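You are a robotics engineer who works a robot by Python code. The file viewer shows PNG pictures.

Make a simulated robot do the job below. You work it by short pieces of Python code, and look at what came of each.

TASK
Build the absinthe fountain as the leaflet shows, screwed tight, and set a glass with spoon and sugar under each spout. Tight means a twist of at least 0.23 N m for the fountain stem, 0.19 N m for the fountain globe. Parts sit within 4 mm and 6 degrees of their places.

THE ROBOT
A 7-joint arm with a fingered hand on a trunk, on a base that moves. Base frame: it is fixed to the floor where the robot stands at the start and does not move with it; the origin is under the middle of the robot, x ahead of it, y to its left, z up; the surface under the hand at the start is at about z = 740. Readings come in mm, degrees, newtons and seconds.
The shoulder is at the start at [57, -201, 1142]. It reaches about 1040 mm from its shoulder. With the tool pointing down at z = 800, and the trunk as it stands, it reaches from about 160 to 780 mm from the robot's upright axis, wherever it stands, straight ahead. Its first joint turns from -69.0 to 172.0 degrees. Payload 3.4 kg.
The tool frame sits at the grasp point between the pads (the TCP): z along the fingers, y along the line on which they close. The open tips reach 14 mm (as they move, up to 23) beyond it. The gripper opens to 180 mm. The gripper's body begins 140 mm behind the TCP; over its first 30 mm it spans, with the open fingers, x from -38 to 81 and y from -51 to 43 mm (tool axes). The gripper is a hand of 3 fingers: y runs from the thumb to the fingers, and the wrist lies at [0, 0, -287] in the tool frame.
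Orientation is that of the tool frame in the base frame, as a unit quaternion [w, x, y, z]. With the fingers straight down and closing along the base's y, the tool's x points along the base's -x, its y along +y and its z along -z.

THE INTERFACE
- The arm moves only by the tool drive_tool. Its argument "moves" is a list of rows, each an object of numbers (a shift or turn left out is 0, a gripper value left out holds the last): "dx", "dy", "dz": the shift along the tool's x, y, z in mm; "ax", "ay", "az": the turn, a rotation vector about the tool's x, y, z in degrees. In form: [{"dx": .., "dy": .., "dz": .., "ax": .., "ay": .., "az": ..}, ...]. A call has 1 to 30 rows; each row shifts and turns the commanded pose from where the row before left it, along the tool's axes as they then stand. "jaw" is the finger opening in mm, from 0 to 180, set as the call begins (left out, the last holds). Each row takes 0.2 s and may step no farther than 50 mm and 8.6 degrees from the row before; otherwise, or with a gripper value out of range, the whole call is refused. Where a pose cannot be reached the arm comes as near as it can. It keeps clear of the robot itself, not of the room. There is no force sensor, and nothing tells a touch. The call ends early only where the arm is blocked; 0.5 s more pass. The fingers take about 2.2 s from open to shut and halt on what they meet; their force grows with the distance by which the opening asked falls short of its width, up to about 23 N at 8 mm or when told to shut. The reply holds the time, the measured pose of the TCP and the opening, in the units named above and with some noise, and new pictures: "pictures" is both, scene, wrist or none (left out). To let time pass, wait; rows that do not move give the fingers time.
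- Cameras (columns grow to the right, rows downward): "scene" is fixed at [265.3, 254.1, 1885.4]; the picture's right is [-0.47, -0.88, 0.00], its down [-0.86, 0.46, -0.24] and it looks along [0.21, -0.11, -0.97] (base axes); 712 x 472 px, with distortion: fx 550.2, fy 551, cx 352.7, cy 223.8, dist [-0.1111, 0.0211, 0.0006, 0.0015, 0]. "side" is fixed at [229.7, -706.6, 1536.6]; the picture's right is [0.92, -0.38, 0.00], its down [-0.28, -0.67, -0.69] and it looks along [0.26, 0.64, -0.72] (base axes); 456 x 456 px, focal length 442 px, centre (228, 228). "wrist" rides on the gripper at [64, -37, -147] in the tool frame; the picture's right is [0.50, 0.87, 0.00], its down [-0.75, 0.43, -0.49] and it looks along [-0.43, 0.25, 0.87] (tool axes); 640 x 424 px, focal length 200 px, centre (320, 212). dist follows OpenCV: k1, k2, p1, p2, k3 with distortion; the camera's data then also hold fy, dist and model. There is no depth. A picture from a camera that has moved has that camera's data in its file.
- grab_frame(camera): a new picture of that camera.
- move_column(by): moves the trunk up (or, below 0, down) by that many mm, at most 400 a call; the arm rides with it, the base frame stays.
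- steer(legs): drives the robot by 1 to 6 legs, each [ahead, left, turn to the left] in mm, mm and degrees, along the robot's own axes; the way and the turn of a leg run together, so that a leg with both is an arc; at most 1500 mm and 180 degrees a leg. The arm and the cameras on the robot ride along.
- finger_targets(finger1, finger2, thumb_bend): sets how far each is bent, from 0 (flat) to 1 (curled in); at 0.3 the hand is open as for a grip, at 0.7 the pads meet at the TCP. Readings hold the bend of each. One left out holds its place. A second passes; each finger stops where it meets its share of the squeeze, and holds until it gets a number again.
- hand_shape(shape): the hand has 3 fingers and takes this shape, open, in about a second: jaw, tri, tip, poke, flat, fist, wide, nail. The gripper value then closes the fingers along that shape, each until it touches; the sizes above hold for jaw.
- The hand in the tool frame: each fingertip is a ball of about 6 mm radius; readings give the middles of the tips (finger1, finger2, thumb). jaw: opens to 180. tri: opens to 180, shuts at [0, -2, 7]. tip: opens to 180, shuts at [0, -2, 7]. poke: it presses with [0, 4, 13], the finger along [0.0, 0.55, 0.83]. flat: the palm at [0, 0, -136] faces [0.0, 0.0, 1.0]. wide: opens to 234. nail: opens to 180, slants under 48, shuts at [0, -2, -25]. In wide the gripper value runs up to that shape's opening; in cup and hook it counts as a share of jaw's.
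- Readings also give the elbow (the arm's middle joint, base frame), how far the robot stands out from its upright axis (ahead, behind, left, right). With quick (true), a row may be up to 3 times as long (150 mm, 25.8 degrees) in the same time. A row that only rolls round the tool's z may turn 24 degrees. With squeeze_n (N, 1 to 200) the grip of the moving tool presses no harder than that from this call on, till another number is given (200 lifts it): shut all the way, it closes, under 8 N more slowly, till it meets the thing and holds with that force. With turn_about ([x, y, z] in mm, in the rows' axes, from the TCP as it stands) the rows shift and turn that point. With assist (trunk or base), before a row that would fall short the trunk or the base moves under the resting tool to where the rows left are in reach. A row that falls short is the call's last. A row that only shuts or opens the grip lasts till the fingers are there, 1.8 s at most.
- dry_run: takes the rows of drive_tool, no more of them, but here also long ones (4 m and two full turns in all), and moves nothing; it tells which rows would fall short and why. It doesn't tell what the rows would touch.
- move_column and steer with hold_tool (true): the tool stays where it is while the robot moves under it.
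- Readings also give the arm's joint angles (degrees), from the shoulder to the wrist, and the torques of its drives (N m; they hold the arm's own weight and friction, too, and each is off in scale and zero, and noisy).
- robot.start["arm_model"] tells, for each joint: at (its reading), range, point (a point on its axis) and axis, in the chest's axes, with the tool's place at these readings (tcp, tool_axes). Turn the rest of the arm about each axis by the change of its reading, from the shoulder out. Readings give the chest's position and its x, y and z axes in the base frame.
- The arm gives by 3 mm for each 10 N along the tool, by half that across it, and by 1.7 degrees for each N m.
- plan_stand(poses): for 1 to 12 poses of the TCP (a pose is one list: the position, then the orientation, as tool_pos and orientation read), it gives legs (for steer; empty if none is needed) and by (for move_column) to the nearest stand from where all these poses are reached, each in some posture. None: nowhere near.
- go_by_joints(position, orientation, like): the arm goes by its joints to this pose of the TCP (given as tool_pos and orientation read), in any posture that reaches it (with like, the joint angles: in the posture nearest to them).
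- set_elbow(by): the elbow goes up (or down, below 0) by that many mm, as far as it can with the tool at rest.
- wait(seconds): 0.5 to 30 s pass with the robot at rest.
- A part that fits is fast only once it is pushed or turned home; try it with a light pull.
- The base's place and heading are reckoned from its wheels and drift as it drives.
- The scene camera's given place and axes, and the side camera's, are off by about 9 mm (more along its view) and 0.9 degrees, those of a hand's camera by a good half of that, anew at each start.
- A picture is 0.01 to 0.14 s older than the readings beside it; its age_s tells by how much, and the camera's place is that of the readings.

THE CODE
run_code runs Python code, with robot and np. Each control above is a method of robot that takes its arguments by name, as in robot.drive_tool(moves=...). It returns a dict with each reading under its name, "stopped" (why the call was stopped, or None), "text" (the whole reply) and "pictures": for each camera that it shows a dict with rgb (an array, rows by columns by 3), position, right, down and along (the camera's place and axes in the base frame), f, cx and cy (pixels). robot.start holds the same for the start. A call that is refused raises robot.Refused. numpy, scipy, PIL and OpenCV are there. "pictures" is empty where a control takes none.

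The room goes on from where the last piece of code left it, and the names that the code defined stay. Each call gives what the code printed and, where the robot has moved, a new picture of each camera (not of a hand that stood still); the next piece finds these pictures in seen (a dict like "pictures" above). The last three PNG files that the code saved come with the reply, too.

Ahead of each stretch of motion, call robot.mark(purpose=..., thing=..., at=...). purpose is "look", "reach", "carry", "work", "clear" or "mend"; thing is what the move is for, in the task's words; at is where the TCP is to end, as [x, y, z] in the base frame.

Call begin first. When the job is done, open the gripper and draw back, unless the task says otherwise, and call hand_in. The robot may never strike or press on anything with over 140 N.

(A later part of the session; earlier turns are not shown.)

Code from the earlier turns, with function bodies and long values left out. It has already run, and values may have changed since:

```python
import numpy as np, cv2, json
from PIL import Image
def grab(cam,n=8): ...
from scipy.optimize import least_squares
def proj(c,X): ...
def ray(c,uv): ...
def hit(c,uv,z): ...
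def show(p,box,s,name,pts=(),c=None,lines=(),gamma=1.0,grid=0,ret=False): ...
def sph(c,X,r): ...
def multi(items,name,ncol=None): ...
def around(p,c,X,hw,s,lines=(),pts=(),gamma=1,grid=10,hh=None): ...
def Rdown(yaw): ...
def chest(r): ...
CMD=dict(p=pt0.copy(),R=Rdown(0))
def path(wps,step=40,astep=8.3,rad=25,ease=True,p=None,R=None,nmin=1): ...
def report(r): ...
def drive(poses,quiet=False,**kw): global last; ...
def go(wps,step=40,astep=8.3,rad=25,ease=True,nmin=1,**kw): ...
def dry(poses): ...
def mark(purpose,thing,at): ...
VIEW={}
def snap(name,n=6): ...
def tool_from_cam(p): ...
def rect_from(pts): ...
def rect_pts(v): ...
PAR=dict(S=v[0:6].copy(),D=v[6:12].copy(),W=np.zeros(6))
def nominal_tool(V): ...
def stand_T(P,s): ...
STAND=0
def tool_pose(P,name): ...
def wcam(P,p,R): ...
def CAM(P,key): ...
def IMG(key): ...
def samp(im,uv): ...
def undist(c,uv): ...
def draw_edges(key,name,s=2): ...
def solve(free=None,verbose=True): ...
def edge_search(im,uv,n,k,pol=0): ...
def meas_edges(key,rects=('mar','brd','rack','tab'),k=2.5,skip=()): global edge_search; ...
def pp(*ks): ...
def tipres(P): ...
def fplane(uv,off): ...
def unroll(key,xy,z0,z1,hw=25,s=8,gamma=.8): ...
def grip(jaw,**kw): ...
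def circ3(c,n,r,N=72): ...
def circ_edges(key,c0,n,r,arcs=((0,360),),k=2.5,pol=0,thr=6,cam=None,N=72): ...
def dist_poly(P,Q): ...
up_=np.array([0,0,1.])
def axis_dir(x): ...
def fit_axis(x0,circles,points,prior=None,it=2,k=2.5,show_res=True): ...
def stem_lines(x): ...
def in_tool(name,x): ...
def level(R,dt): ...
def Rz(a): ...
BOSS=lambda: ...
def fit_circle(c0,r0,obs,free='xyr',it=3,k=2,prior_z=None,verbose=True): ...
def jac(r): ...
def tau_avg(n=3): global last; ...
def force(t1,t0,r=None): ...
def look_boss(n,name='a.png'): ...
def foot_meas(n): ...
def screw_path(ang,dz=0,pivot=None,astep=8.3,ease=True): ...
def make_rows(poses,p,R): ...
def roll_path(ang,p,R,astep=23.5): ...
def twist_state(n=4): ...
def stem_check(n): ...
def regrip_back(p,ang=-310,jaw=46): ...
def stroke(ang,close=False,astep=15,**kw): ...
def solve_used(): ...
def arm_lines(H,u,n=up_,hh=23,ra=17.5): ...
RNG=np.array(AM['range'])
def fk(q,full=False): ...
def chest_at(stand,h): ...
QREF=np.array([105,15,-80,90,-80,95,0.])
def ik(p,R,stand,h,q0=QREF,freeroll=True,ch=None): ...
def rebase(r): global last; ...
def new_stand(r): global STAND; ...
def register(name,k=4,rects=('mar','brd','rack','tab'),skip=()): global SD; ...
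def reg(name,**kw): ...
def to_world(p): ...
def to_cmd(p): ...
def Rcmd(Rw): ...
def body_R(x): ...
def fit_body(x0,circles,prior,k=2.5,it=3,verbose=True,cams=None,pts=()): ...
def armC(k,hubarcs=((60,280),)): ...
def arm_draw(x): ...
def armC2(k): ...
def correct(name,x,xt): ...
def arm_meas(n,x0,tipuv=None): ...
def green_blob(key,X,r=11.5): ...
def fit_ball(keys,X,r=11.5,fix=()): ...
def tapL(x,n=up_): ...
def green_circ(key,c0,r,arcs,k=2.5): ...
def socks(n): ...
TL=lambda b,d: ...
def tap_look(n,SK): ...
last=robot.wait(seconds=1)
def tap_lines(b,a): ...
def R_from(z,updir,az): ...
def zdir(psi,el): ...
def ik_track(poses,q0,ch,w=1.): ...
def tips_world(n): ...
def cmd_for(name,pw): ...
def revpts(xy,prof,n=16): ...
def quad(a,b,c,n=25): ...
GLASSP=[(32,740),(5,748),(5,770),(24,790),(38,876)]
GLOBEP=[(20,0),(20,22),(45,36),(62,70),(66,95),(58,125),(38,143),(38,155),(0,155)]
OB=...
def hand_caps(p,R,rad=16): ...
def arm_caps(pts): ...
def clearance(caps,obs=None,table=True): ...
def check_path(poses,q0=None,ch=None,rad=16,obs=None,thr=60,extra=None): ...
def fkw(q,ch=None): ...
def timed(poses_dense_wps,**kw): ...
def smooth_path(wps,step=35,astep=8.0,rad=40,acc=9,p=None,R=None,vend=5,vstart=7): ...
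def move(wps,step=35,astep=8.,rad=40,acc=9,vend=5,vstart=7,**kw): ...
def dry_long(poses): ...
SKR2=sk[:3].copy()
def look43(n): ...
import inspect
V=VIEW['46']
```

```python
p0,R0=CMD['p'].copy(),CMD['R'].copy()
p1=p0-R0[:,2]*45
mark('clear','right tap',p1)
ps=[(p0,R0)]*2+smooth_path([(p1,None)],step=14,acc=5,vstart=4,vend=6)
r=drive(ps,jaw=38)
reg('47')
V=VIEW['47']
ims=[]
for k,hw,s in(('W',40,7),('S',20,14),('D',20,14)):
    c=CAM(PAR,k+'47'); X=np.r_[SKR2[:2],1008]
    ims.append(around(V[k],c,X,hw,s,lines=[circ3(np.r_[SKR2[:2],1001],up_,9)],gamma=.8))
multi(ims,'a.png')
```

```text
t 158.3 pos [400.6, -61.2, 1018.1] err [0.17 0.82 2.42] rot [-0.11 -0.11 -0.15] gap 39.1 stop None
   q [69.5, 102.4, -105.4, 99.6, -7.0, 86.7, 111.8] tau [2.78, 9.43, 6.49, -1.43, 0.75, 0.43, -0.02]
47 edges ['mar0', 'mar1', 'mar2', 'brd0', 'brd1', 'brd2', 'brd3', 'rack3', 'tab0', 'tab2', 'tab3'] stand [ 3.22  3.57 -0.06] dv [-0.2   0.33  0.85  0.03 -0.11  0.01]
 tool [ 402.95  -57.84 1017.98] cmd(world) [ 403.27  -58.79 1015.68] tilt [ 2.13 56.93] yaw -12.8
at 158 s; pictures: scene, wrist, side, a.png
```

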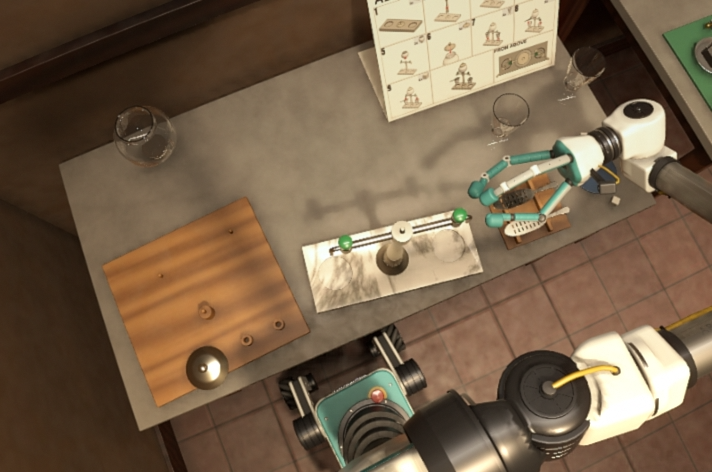

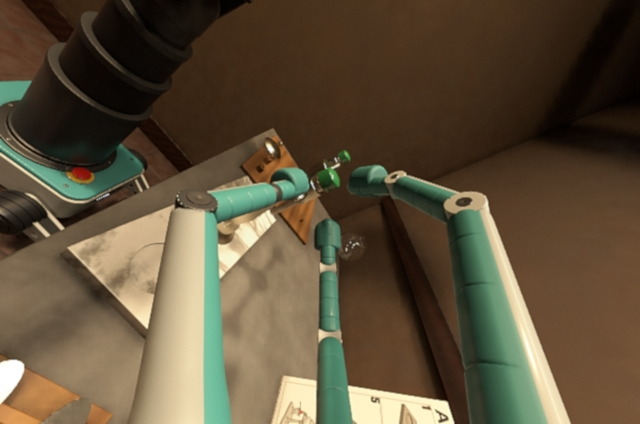

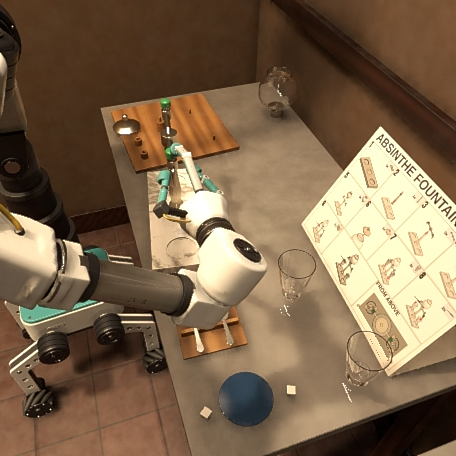

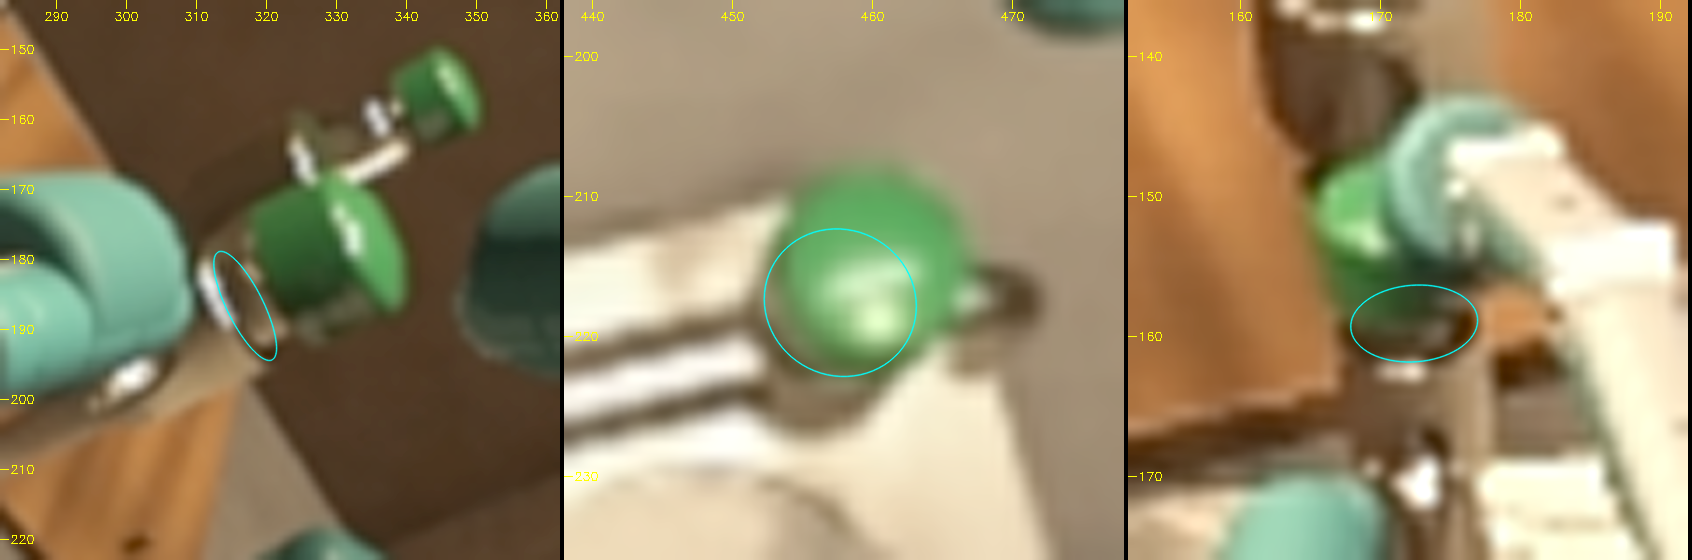

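```python
G0=np.array([885,432.])
def prof_lines(xy,prof,z0=740.3): return [circ3(np.r_[xy,z0+z],up_,r) for r,z in prof if r>0]
ims=[]
for key,hw,s in(('S47',42,8),('D47',34,10)):
    ims.append(around(IMG(key),CAM(PAR,key),np.r_[G0,820],hw,s,gamma=.6))
multi(ims,'a.png')
ims=[]
for key,hw,s in(('S47',42,8),('D47',34,10)):
    ims.append(around(IMG(key),CAM(PAR,key),np.r_[G0,820],hw,s,gamma=.6,lines=prof_lines(G0,[(20,0),(20,22),(66,95),(38,155)])))
multi(ims,'b.png')
for n in VIEW:
    try:
        c=CAM(PAR,'W'+n); u=proj(c,np.r_[G0,820])[0]; d=(np.r_[G0,820]-c['position'])@c['along']
        if d>0 and 20<u[0]<620 and 20<u[1]<404: print(n,np.round(u),round(d),np.round(c['position']),VIEW[n].get('stand'), 'v'+n in PAR)
    except Exception as e: print(n,e)
```

```text
0 'position'
1 'position'
2 'position'
3 'position'
4 'position'
5 'position'
6 'position'
7 'position'
8 'position'
9 'position'
10 'position'
11 'position'
12 'position'
13 'position'
14 'position'
15 'position'
16 'position'
17 'position'
18 'position'
19 'position'
20 'position'
21 'position'
22 'position'
23 'position'
24 'position'
25 'position'
26 'position'
27 'position'
28 'position'
29 'position'
30 'position'
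31 'position'
32 'position'
33 'position'
34 'position'
35 'position'
36 'position'
37 'position'
38 'position'
39 'position'
40 'position'
41 'position'
42 'position'
43 'position'
44 'position'
45 'position'
46 'position'
47 'position'
at 158 s; pictures: a.png, b.png
```

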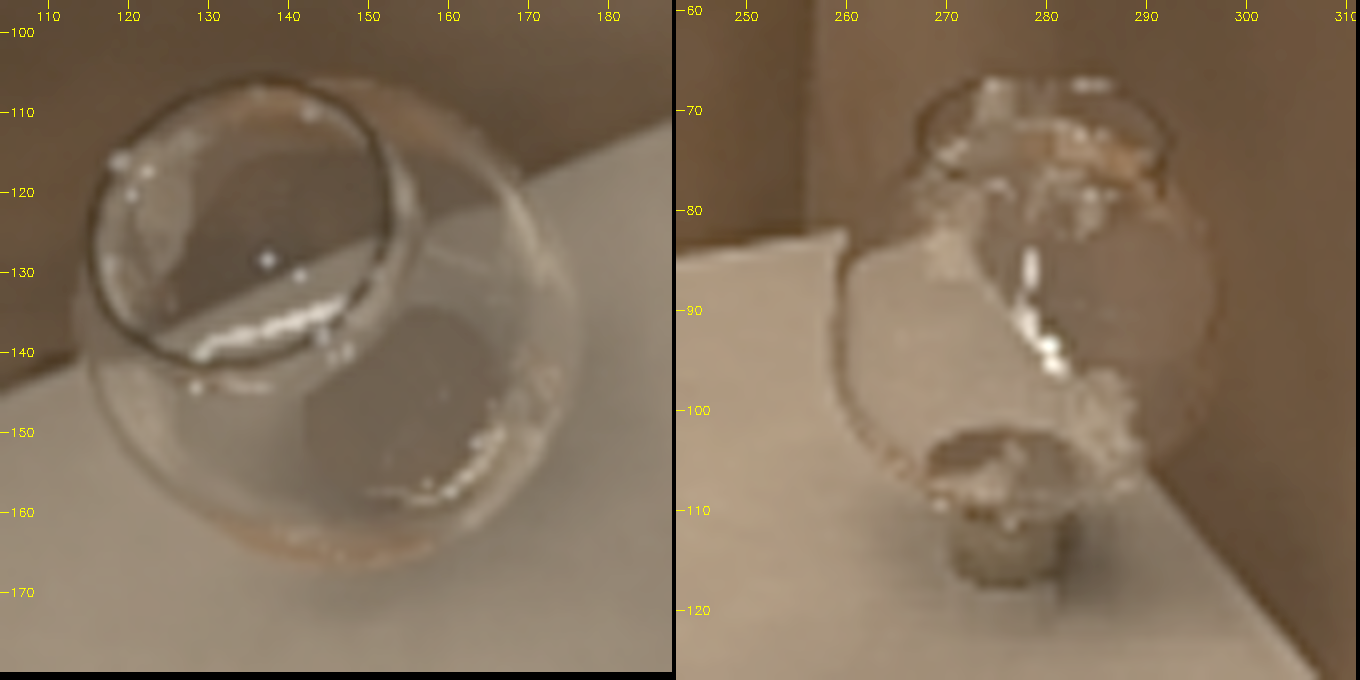

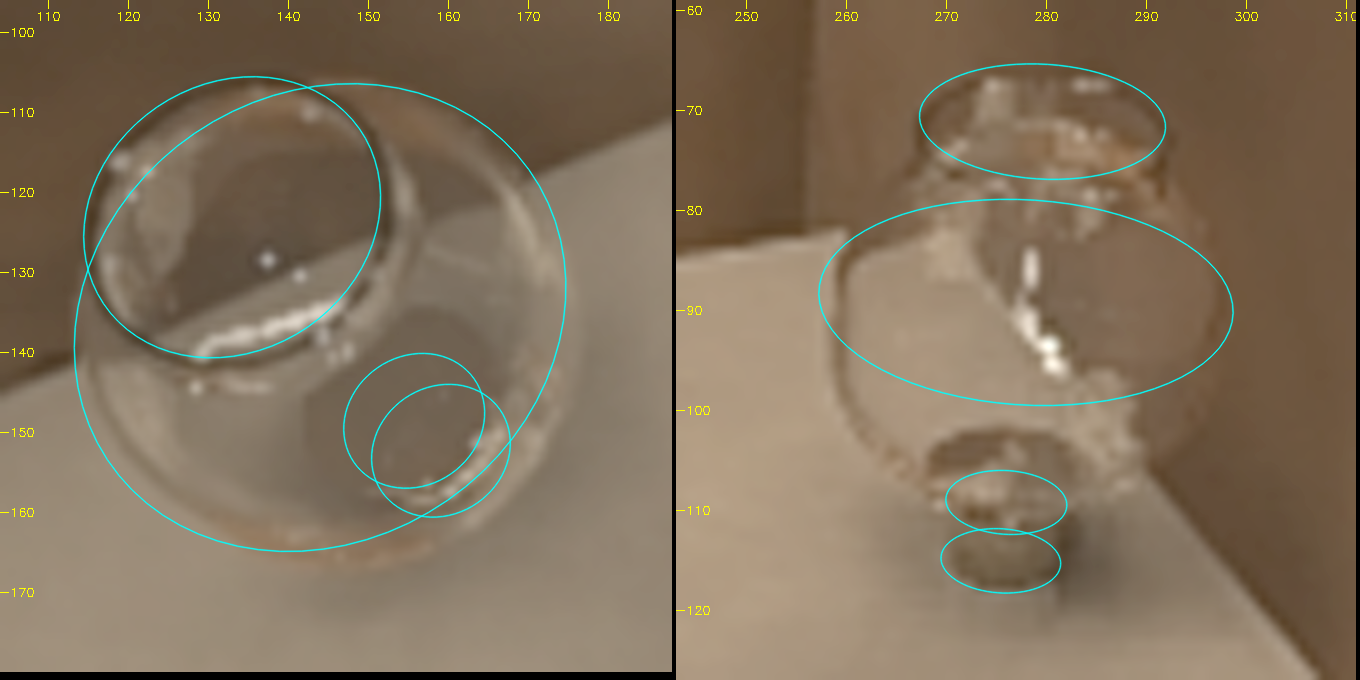

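```python
c=CAM(PAR,'W47'); print(type(c), c.keys() if isinstance(c,dict) else c)
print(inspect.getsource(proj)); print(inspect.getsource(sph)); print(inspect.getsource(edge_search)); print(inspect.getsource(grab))
```

```text
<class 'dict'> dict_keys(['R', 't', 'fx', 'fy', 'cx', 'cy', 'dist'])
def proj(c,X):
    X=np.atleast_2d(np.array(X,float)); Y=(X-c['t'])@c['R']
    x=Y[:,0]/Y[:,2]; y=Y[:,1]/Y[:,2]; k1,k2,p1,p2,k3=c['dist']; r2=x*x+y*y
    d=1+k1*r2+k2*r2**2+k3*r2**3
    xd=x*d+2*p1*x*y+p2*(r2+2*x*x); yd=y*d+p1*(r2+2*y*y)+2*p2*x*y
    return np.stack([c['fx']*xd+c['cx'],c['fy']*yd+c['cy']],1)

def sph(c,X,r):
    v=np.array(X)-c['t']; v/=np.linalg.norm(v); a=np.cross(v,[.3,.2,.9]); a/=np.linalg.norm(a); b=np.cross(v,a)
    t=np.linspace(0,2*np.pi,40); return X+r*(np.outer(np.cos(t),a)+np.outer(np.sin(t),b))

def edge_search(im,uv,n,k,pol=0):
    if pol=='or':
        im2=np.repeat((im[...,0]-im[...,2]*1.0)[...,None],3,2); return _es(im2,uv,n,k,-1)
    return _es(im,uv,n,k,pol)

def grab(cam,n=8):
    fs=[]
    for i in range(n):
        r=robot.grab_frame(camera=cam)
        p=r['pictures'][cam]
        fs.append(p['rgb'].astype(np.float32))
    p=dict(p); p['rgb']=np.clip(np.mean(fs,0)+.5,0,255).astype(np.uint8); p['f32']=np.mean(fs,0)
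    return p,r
at 158 s; pictures: none, as the robot has not moved
```

```python
L=[]
for n in VIEW:
    try:
        c=CAM(PAR,'W'+n); u=proj(c,np.r_[G0,820])[0]; d=((np.r_[G0,820]-c['t'])@c['R'])[2]
        if d>0 and 20<u[0]<620 and 20<u[1]<404: L.append((d,n)); print(n,np.round(u),round(d),np.round(c['t']),VIEW[n].get('stand'), 'v'+n in PAR)
    except Exception as e: print(n,e)
ims=[]
for n in ('22','25','37'):
    key='W'+n; c=CAM(PAR,key); d=((np.r_[G0,820]-c['t'])@c['R'])[2]; hw=int(200*110/d)+4
    ims.append(around(IMG(key),c,np.r_[G0,820],hw,max(2,int(300/hw)),gamma=.6,grid=20))
multi(ims,'a.png')
```

```text
0 [407. 333.] 652 [ 454. -145. 1198.] None True
4 [514. 287.] 488 [ 350.  103. 1136.] 0 True
5 [520. 291.] 476 [ 350.  101. 1122.] 0 True
6 [521. 293.] 472 [ 350.  102. 1117.] 0 True
7 [521. 293.] 471 [ 350.  102. 1117.] 0 True
9 [308. 352.] 584 [ 375.   29. 1116.] 0 True
10 [471. 330.] 505 [ 355.   87. 1118.] 0 True
12 [290. 358.] 568 [ 382.   31. 1117.] 0 True
14 [289. 358.] 569 [ 382.   31. 1115.] 0 True
17 [308. 359.] 571 [ 376.   35. 1114.] 0 True
25 [ 89. 238.] 462 [ 454.   16. 1196.] 1 True
26 [ 72. 244.] 435 [ 463.   19. 1185.] 1 True
27 [ 68. 247.] 428 [ 462.   18. 1176.] 1 True
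28 [ 48. 256.] 396 [ 464.   18. 1142.] 1 True
32 [ 69. 207.] 393 [ 488.  110. 1189.] 1 True
33 [ 56. 215.] 373 [ 489.  108. 1164.] 1 True
34 [ 54. 216.] 369 [ 489.  108. 1160.] 1 True
35 [ 52. 216.] 367 [ 488.  109. 1157.] 1 True
36 [ 54. 216.] 370 [ 488.  109. 1161.] 1 False
37 [142. 248.] 167 [773. 287. 952.] 1 True
38 [143. 247.] 168 [773. 286. 952.] 1 True
42 [338. 259.] 830 [ 333. -150. 1114.] 1 True
43 [344. 256.] 818 [ 336. -151. 1083.] 1 True
44 [347. 255.] 814 [ 335. -151. 1070.] 1 True
45 [350. 254.] 811 [ 334. -151. 1060.] 1 True
46 [350. 254.] 811 [ 335. -152. 1059.] 1 False
47 [348. 247.] 850 [ 332. -195. 1065.] 1 True
at 158 s; pictures: a.png
```

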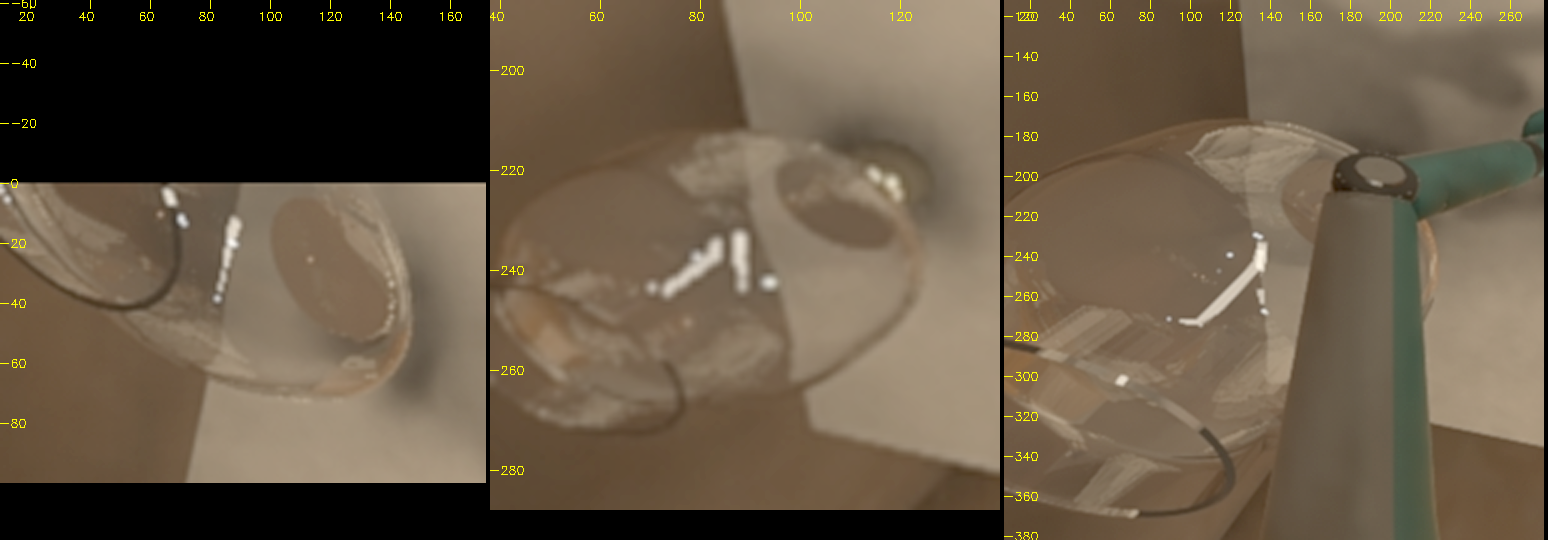

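```python
from scipy.ndimage import map_coordinates, gaussian_filter
def valley_pts(key,c0,n,r,arcs=((0,360),),k=2.5,thr=4,N=120,cam=None,sign=1,w=1.6):
    c=cam or CAM(PAR,key); uv=proj(c,circ3(c0,n,r,N)); d=np.roll(uv[:-1],-1,0)-np.roll(uv[:-1],1,0); uv=uv[:-1]
    nn=np.stack([d[:,1],-d[:,0]],1); nn/=np.linalg.norm(nn,axis=1)[:,None]; m=uv.mean(0)
    a=np.degrees(np.arctan2((uv-m)[:,1],(uv-m)[:,0])); ok=np.zeros(len(uv),bool)
    for a0,a1 in arcs: ok|=((a-a0)%360)<=(a1-a0)
    g=IMG(key)['f32'].mean(2)*sign; H,W=g.shape
    ok&=(uv[:,0]>4)&(uv[:,0]<W-4)&(uv[:,1]>4)&(uv[:,1]<H-4)
    uv,nn=uv[ok],nn[ok]; s=np.arange(-k,k+.01,.05)
    if not len(uv): return uv
    def S(o):
        P=uv[:,None]+nn[:,None]*(s+o)[None,:,None]; return map_coordinates(g,[P[...,1]-.5,P[...,0]-.5],order=3,mode='nearest')
    a_,b_,c_=S(-w),S(0),S(w); resp=np.minimum(a_,c_)-b_; resp2=(a_+c_)/2-b_
    i=resp2.argmax(1); j=np.arange(len(uv)); good=(resp[j,i]>thr)&(i>0)&(i<len(s)-1)
    return (uv+nn*s[i][:,None])[good]
def fit_valley(x0,obs,free='xyzr',ks=(3,1.5,1.),verbose=True,thr=4,prior=None):
    x=np.array(x0,float); idx=['xyzr'.index(a) for a in free]; Cs={o[0]:CAM(PAR,o[0]) for o in obs}
    for k in ks:
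        E=[valley_pts(o[0],x[:3],up_,x[3],o[1],k=k*(o[2] if len(o)>2 else 1),thr=thr) for o in obs]
        def res(y,sep=False):
            z=x.copy(); z[idx]=y; r=[dist_poly(e,proj(Cs[o[0]],circ3(z[:3],up_,z[3],144)))/.3 if len(e) else np.zeros(0) for o,e in zip(obs,E)]
            return r if sep else np.concatenate(r)
        s=least_squares(res,x[idx],loss='soft_l1'); x[idx]=s.x
    if verbose: print(x,'sd',np.sqrt(np.diag(np.linalg.pinv(s.jac.T@s.jac))),[(o[0],len(r),round(float(np.mean(r))*.3,2),round(float(np.std(r))*.3,2)) for o,r in zip(obs,res(x[idx],True)) if len(r)])
    return x,E
A=((0,360),)
x,E=fit_valley([883,431,893,38],[('S47',A),('D47',A,.6)])
x,E=fit_valley(x,[('S47',A),('D47',A,.6),('W22',A),('W25',A),('W37',A,2),('W32',A)])
GR=x
ims=[]
for key,e in zip(('S47','D47','W22','W25','W37','W32'),E):
    c=CAM(PAR,key); d=((x[:3]-c['t'])@c['R'])[2]; hw=int(c['fx']*55/d)+4
    ims.append(around(IMG(key),c,x[:3],hw,max(2,int(150/hw)),gamma=.6,grid=0,lines=[circ3(x[:3],up_,x[3])]))
multi(ims,'a.png')
```

```text
[885.99 431.9  889.76  38.51] sd [0.17 0.12 0.25 0.07] [('S47', 115, -0.0, 0.22), ('D47', 64, -0.01, 0.2)]
[885.17 431.51 890.46  38.54] sd [0.08 0.08 0.07 0.04] [('S47', 115, -0.04, 0.26), ('D47', 67, -0.03, 0.26), ('W22', 48, 0.0, 0.26), ('W25', 73, -0.1, 0.21), ('W37', 13, 0.38, 0.41), ('W32', 53, -0.03, 0.19)]
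at 158 s; pictures: a.png
```

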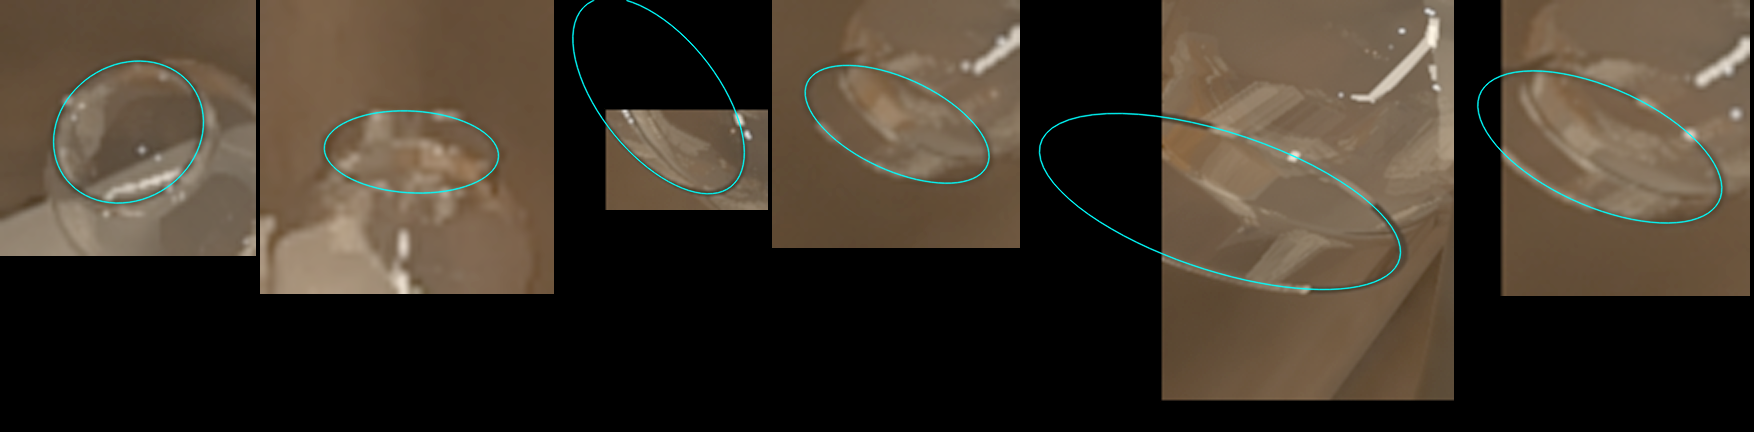

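```python
def sil(c,X,r,n=80):
    v=np.array(X)-c['t']; D=np.linalg.norm(v); v/=D; a=np.cross(v,[.3,.2,.9]); a/=np.linalg.norm(a); b=np.cross(v,a)
    t=np.linspace(0,2*np.pi,n); return X-v*r*r/D+r*np.sqrt(1-r*r/D/D)*(np.outer(np.cos(t),a)+np.outer(np.sin(t),b))
def rectify(key,xy,z0,z1,hw,s=4,gamma=.6,lines=()):
    c=CAM(PAR,key); v=np.r_[xy,0]-c['t']; v[2]=0; v/=np.linalg.norm(v); a=np.cross(v,up_)
    u,z=np.meshgrid(np.arange(-hw,hw,1/s),np.arange(z1,z0,-1/s)); P=np.r_[xy,0]+u[...,None]*a+z[...,None]*up_
    uv=proj(c,P.reshape(-1,3)).reshape(*u.shape,2).astype(np.float32)-.5
    o=cv2.remap(IMG(key)['f32'],uv[...,0],uv[...,1],cv2.INTER_CUBIC); o=np.ascontiguousarray((255*np.clip(o/255,0,1)**gamma).astype(np.uint8))
    for zz in range(int(z0//10+1)*10,int(z1),10): cv2.line(o,(0,int((z1-zz)*s)),(8,int((z1-zz)*s)),(255,255,0)); cv2.putText(o,str(zz),(10,int((z1-zz)*s)+4),0,.35,(255,255,0))
    for uu in range(-int(hw//10)*10,int(hw),10): cv2.line(o,(int((uu+hw)*s),0),(int((uu+hw)*s),8),(255,255,0)); cv2.putText(o,str(uu),(int((uu+hw)*s)-8,20),0,.3,(255,255,0))
    for L in lines:
        L=np.array(L); d=L-c['t']; t=((np.r_[xy,0]-c['t'])@v)/(d@v); Q=c['t']+d*t[:,None]; pts=np.c_[((Q-np.r_[xy,0])@a+hw)*s,(z1-Q[:,2])*s]
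        cv2.polylines(o,[np.round(pts*16).astype(np.int32)],False,(0,255,255),1,cv2.LINE_AA,4)
    return o
GXY=GR[:2].copy()
ims=[rectify(k,GXY,710,930,85,3,lines=[sil(CAM(PAR,k),np.r_[GXY,828],64),circ3(np.r_[GXY,740.3],up_,18)]) for k in('W25','W32','D47')]
multi(ims,'a.png')
ims=[rectify(k,GXY,710,930,85,3) for k in('W25','W32','W47')]
multi(ims,'b.png')
ims=[rectify(k,GXY,710,930,85,3) for k in('W37','W42','W5')]
multi(ims,'c.png')
```

```text
at 158 s; pictures: a.png, b.png, c.png
```

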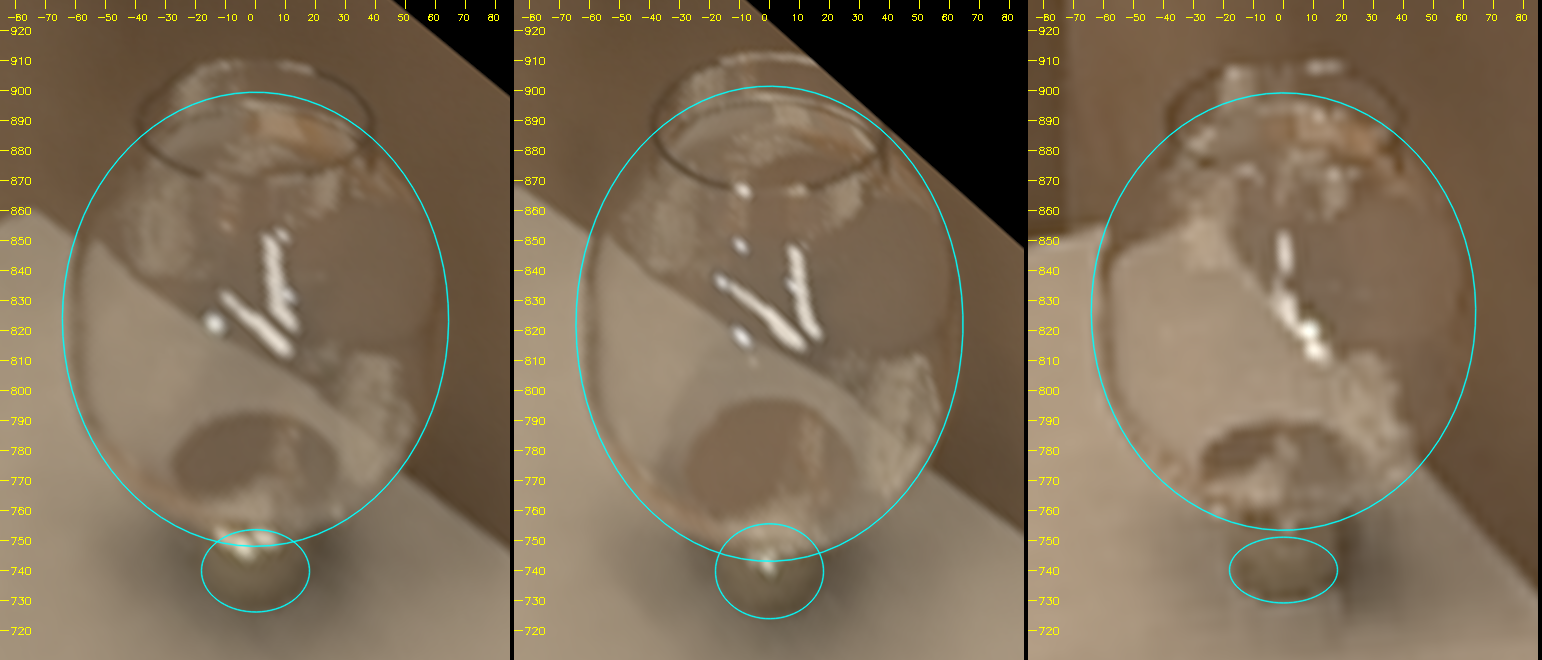

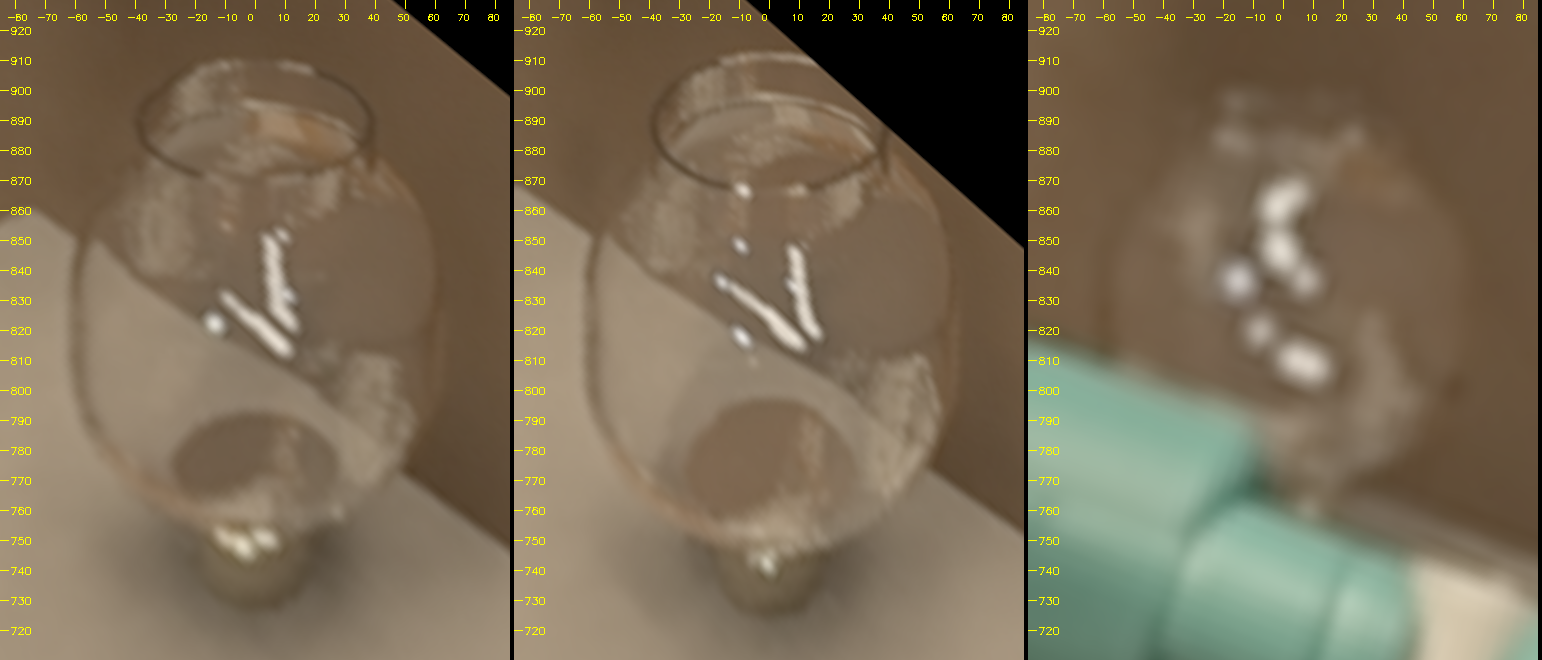

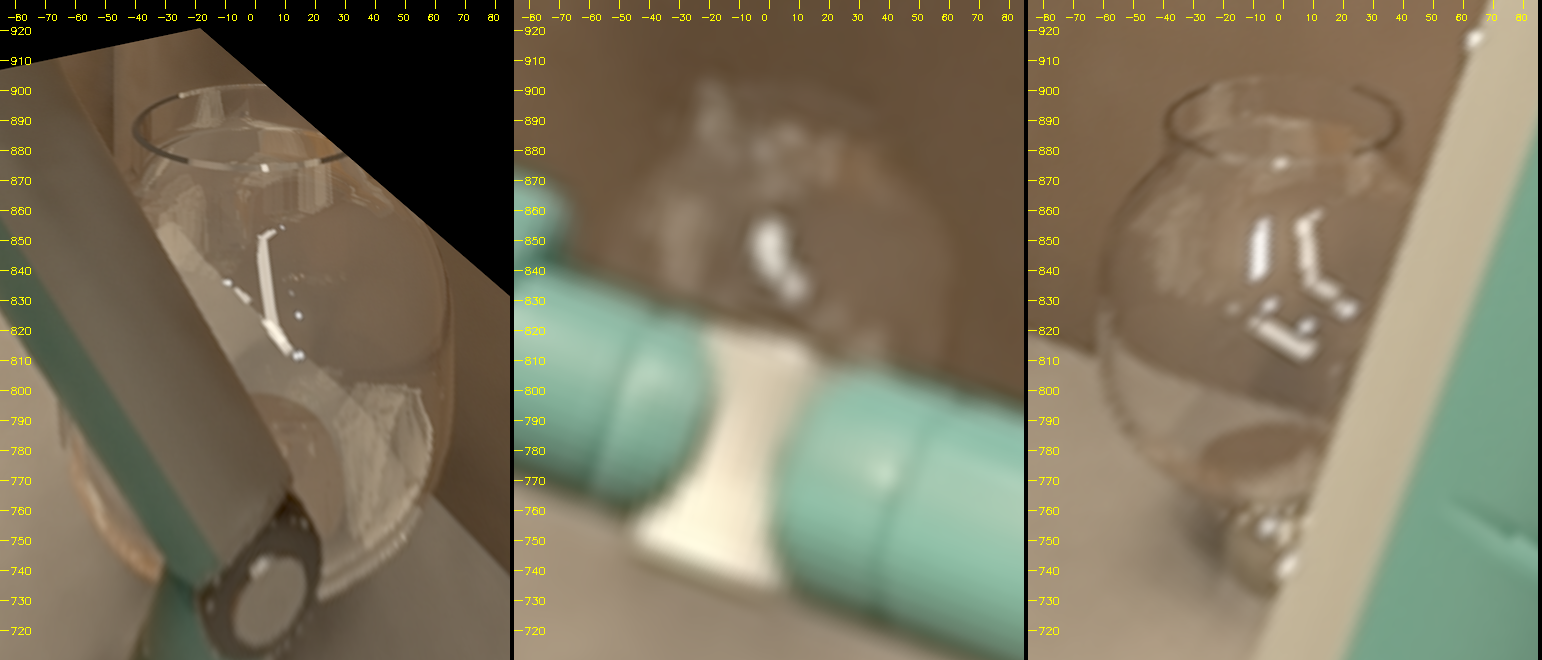

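```python
print(RNG, QREF)
V=VIEW['47']
multi([show(V['S'],(0,0,260,180),3,None,gamma=.5,grid=20,ret=True),show(V['D'],(240,0,456,180),3,None,gamma=.5,grid=20,ret=True)],'a.png')
print(fk(last['joint angles'],True)[2], chest(last), chest_at((88.8,285.9,0.1),70))
```

```text
[[ -66.  170.]
 [ -23.  147.]
 [-147.  147.]
 [   2.  144.]
 [-164.  164.]
 [-115.  115.]
 [-172.  172.]] [105.  15. -80.  90. -80.  95.   0.]
[[  15.4  -121.9     0.6 ]
 [  15.41 -196.8     0.87]
 [  -7.93 -309.42    9.88]
 [ -36.85 -579.16   12.4 ]
 [  53.44 -616.17  -54.08]
 [ 288.58 -622.21 -140.3 ]
 [ 290.92 -567.65 -146.46]] (array([ 104.6,  278.1, 1213.1]), array([[ 1.  , -0.  ,  0.06],
       [ 0.  ,  1.  , -0.01],
       [-0.06,  0.01,  1.  ]])) (array([ 108.71,  285.93, 1213.  ]), array([[ 1.  , -0.  ,  0.06],
       [ 0.  ,  1.  ,  0.  ],
       [-0.06,  0.  ,  1.  ]]))
at 158 s; pictures: a.png
```

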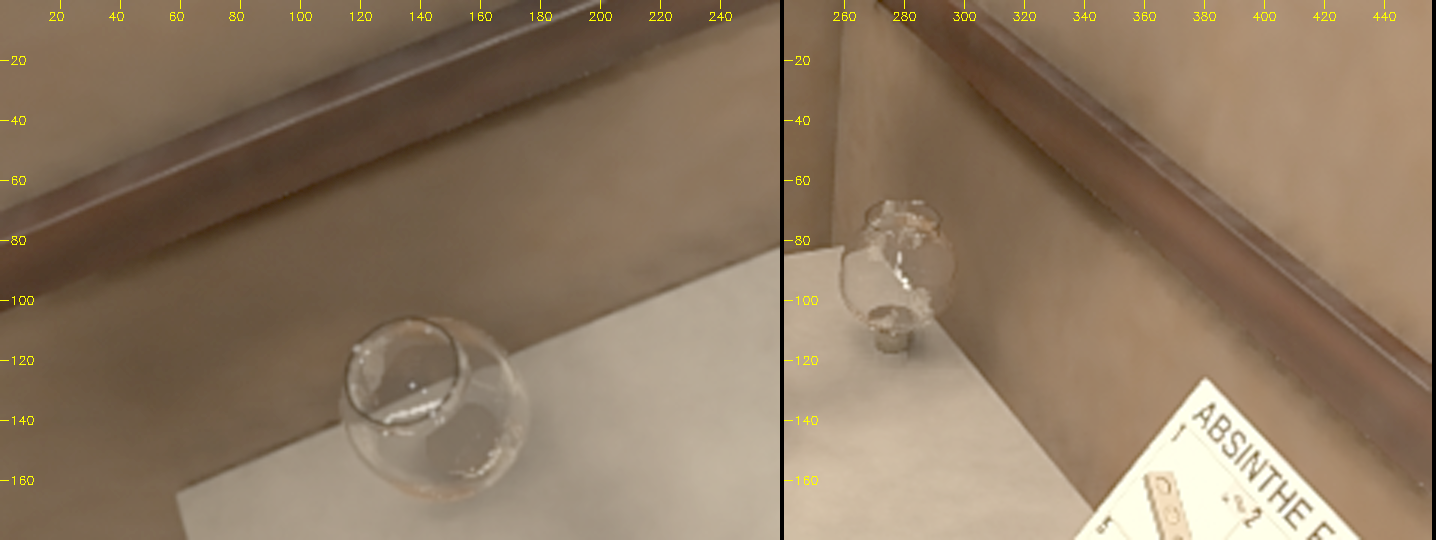

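```python
cs,cd=CAM(PAR,'S47'),CAM(PAR,'D47')
def plane(c,a,b):
    n=np.cross(ray(c,a),ray(c,b)); n/=np.linalg.norm(n); return n,n@c['t']
for nm,(sa,sb,da,db) in dict(front_top=((2,79.5),(196,1),(303,1),(455,130)),wall_top=((1,70),(160,2),(309,1),(455,120)),front_bot=((2,103),(240,10),(300,27),(455,165))).items():
    (n1,d1),(n2,d2)=plane(cs,sa,sb),plane(cd,da,db)
    print(nm,[np.round(np.linalg.solve([n1,n2,[0,1,0]],[d1,d2,y])) for y in (0,431,600)])
print(hit(cs,(170,118),740.3),hit(cs,(114,141),740.3))
R0=Rdown(0)
T={'globe':(885,431.5,834),'globeup':(870,425,930),'hover':(428,86.5,1135),'seat':(428,86.5,1094),'lid':(401.5,516,803),'lidtop':(428,86.5,1230)}
for st in [(130,480,20),(100,470,25),(120,450,25),(100,500,30),(140,420,20),(150,430,10),(200,360,0)]:
  for h in (150,200,250):
    s=''
    for k,p in T.items():
        q,e,pts=ik(p,R0,st,h); s+=' %s e%.0f j4 %.0f j6 %.0f ez %.0f|'%(k,e,q[3],q[5],pts[3][2])
    print(st,h,s)
```

```text
front_top [array([ 931.,    0., 1066.]), array([ 941.,  431., 1091.]), array([ 944.,  600., 1101.])]
wall_top [array([ 982.,    0., 1045.]), array([ 972.,  431., 1080.]), array([ 968.,  600., 1094.])]
front_bot [array([ 921.,    0., 1010.]), array([966., 431., 999.]), array([984., 600., 994.])]
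[951.81 378.33 740.3 ] [961.24 515.81 740.3 ]
(130, 480, 20) 150  globe e0 j4 35 j6 75 ez 1211| globeup e0 j4 49 j6 83 ez 1261| hover e0 j4 127 j6 110 ez 1293| seat e0 j4 129 j6 112 ez 1248| lid e0 j4 124 j6 75 ez 1199| lidtop e181 j4 129 j6 112 ez 1376|
(130, 480, 20) 200  globe e0 j4 27 j6 72 ez 1233| globeup e0 j4 46 j6 79 ez 1287| hover e0 j4 129 j6 110 ez 1299| seat e0 j4 131 j6 101 ez 1310| lid e0 j4 119 j6 71 ez 1223| lidtop e0 j4 124 j6 112 ez 1375|
(130, 480, 20) 250  globe e0 j4 12 j6 68 ez 1253| globeup e0 j4 42 j6 75 ez 1311| hover e0 j4 131 j6 99 ez 1363| seat e0 j4 131 j6 91 ez 1379| lid e0 j4 113 j6 67 ez 1246| lidtop e0 j4 127 j6 108 ez 1402|
(100, 470, 25) 150  globe e0 j4 27 j6 76 ez 1209| globeup e0 j4 43 j6 83 ez 1260| hover e0 j4 125 j6 112 ez 1283| seat e0 j4 128 j6 112 ez 1245| lid e0 j4 122 j6 73 ez 1206| lidtop e197 j4 129 j6 112 ez 1380|
(100, 470, 25) 200  globe e0 j4 16 j6 72 ez 1230| globeup e0 j4 40 j6 79 ez 1286| hover e0 j4 128 j6 110 ez 1296| seat e0 j4 129 j6 102 ez 1308| lid e0 j4 117 j6 69 ez 1231| lidtop e0 j4 122 j6 112 ez 1375|
(100, 470, 25) 250  globe e6 j4 6 j6 71 ez 1263| globeup e0 j4 35 j6 75 ez 1310| hover e0 j4 129 j6 100 ez 1361| seat e0 j4 130 j6 91 ez 1377| lid e0 j4 111 j6 65 ez 1255| lidtop e0 j4 126 j6 112 ez 1378|
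(120, 450, 25) 150  globe e0 j4 35 j6 75 ez 1211| globeup e0 j4 49 j6 83 ez 1262| hover e0 j4 130 j6 112 ez 1282| seat e0 j4 132 j6 112 ez 1244| lid e0 j4 122 j6 74 ez 1201| lidtop e180 j4 138 j6 112 ez 1377|
(120, 450, 25) 200  globe e0 j4 27 j6 71 ez 1234| globeup e0 j4 46 j6 79 ez 1288| hover e0 j4 133 j6 111 ez 1290| seat e0 j4 134 j6 102 ez 1304| lid e0 j4 117 j6 70 ez 1225| lidtop e0 j4 127 j6 112 ez 1374|
(120, 450, 25) 250  globe e0 j4 13 j6 68 ez 1253| globeup e0 j4 42 j6 74 ez 1313| hover e0 j4 134 j6 100 ez 1358| seat e0 j4 134 j6 91 ez 1377| lid e0 j4 111 j6 66 ez 1248| lidtop e0 j4 130 j6 112 ez 1377|
(100, 500, 30) 150  globe e0 j4 38 j6 74 ez 1216| globeup e0 j4 51 j6 82 ez 1265| hover e0 j4 123 j6 112 ez 1284| seat e0 j4 125 j6 112 ez 1246| lid e0 j4 128 j6 72 ez 1214| lidtop e0 j4 115 j6 112 ez 1373|
(100, 500, 30) 200  globe e0 j4 31 j6 71 ez 1238| globeup e0 j4 48 j6 78 ez 1292| hover e0 j4 125 j6 112 ez 1288| seat e0 j4 126 j6 104 ez 1294| lid e0 j4 123 j6 66 ez 1251| lidtop e0 j4 119 j6 112 ez 1376|
(100, 500, 30) 250  globe e0 j4 18 j6 67 ez 1256| globeup e0 j4 44 j6 73 ez 1318| hover e0 j4 126 j6 102 ez 1348| seat e0 j4 126 j6 92 ez 1369| lid e0 j4 117 j6 63 ez 1270| lidtop e0 j4 123 j6 112 ez 1379|
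(140, 420, 20) 150  globe e0 j4 33 j6 76 ez 1209| globeup e0 j4 47 j6 83 ez 1260| hover e0 j4 134 j6 112 ez 1281| seat e0 j4 137 j6 110 ez 1253| lid e0 j4 118 j6 75 ez 1193| lidtop e127 j4 134 j6 112 ez 1368|
(140, 420, 20) 200  globe e0 j4 24 j6 72 ez 1231| globeup e0 j4 44 j6 79 ez 1285| hover e0 j4 137 j6 108 ez 1305| seat e0 j4 139 j6 100 ez 1314| lid e0 j4 113 j6 72 ez 1216| lidtop e0 j4 131 j6 112 ez 1372|
(140, 420, 20) 250  globe e0 j4 5 j6 68 ez 1251| globeup e0 j4 40 j6 75 ez 1309| hover e0 j4 139 j6 99 ez 1367| seat e0 j4 139 j6 90 ez 1383| lid e0 j4 107 j6 68 ez 1238| lidtop e0 j4 135 j6 112 ez 1376|
(150, 430, 10) 150  globe e0 j4 18 j6 76 ez 1205| globeup e0 j4 38 j6 84 ez 1257| hover e0 j4 132 j6 112 ez 1281| seat e0 j4 134 j6 106 ez 1278| lid e0 j4 115 j6 76 ez 1189| lidtop e77 j4 125 j6 112 ez 1365|
(150, 430, 10) 200  globe e2 j4 7 j6 76 ez 1238| globeup e0 j4 35 j6 80 ez 1281| hover e0 j4 134 j6 104 ez 1329| seat e0 j4 136 j6 98 ez 1331| lid e0 j4 111 j6 73 ez 1210| lidtop e0 j4 128 j6 112 ez 1373|
(150, 430, 10) 250  globe e14 j4 6 j6 70 ez 1264| globeup e0 j4 29 j6 76 ez 1305| hover e0 j4 136 j6 96 ez 1382| seat e0 j4 136 j6 89 ez 1388| lid e0 j4 105 j6 69 ez 1232| lidtop e0 j4 132 j6 111 ez 1380|
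(200, 360, 0) 150  globe e0 j4 6 j6 77 ez 1204| globeup e0 j4 34 j6 84 ez 1256| hover e0 j4 139 j6 105 ez 1317| seat e4 j4 141 j6 112 ez 1243| lid e0 j4 106 j6 77 ez 1182| lidtop e0 j4 131 j6 112 ez 1368|
(200, 360, 0) 200  globe e8 j4 6 j6 75 ez 1239| globeup e0 j4 30 j6 80 ez 1279| hover e5 j4 141 j6 112 ez 1285| seat e12 j4 141 j6 112 ez 1249| lid e0 j4 101 j6 74 ez 1200| lidtop e0 j4 136 j6 110 ez 1380|
(200, 360, 0) 250  globe e20 j4 6 j6 69 ez 1265| globeup e0 j4 23 j6 76 ez 1302| hover e13 j4 141 j6 110 ez 1303| seat e13 j4 141 j6 88 ez 1396| lid e0 j4 96 j6 71 ez 1219| lidtop e0 j4 140 j6 105 ez 1416|
at 158 s; pictures: none, as the robot has not moved
```

```python
multi([show(VIEW['47']['W'],(340,170,500,424),3,None,gamma=.5,grid=20,ret=True),show(VIEW['42']['W'],(340,170,500,424),3,None,gamma=.5,grid=20,ret=True)],'a.png')
show(VIEW['5']['W'],(0,0,640,424),2,'b.png',gamma=.6,grid=20)
show(VIEW['37']['W'],(0,0,640,424),2,'c.png',gamma=.6,grid=20)
```

```text
at 158 s; pictures: a.png, b.png, c.png
```

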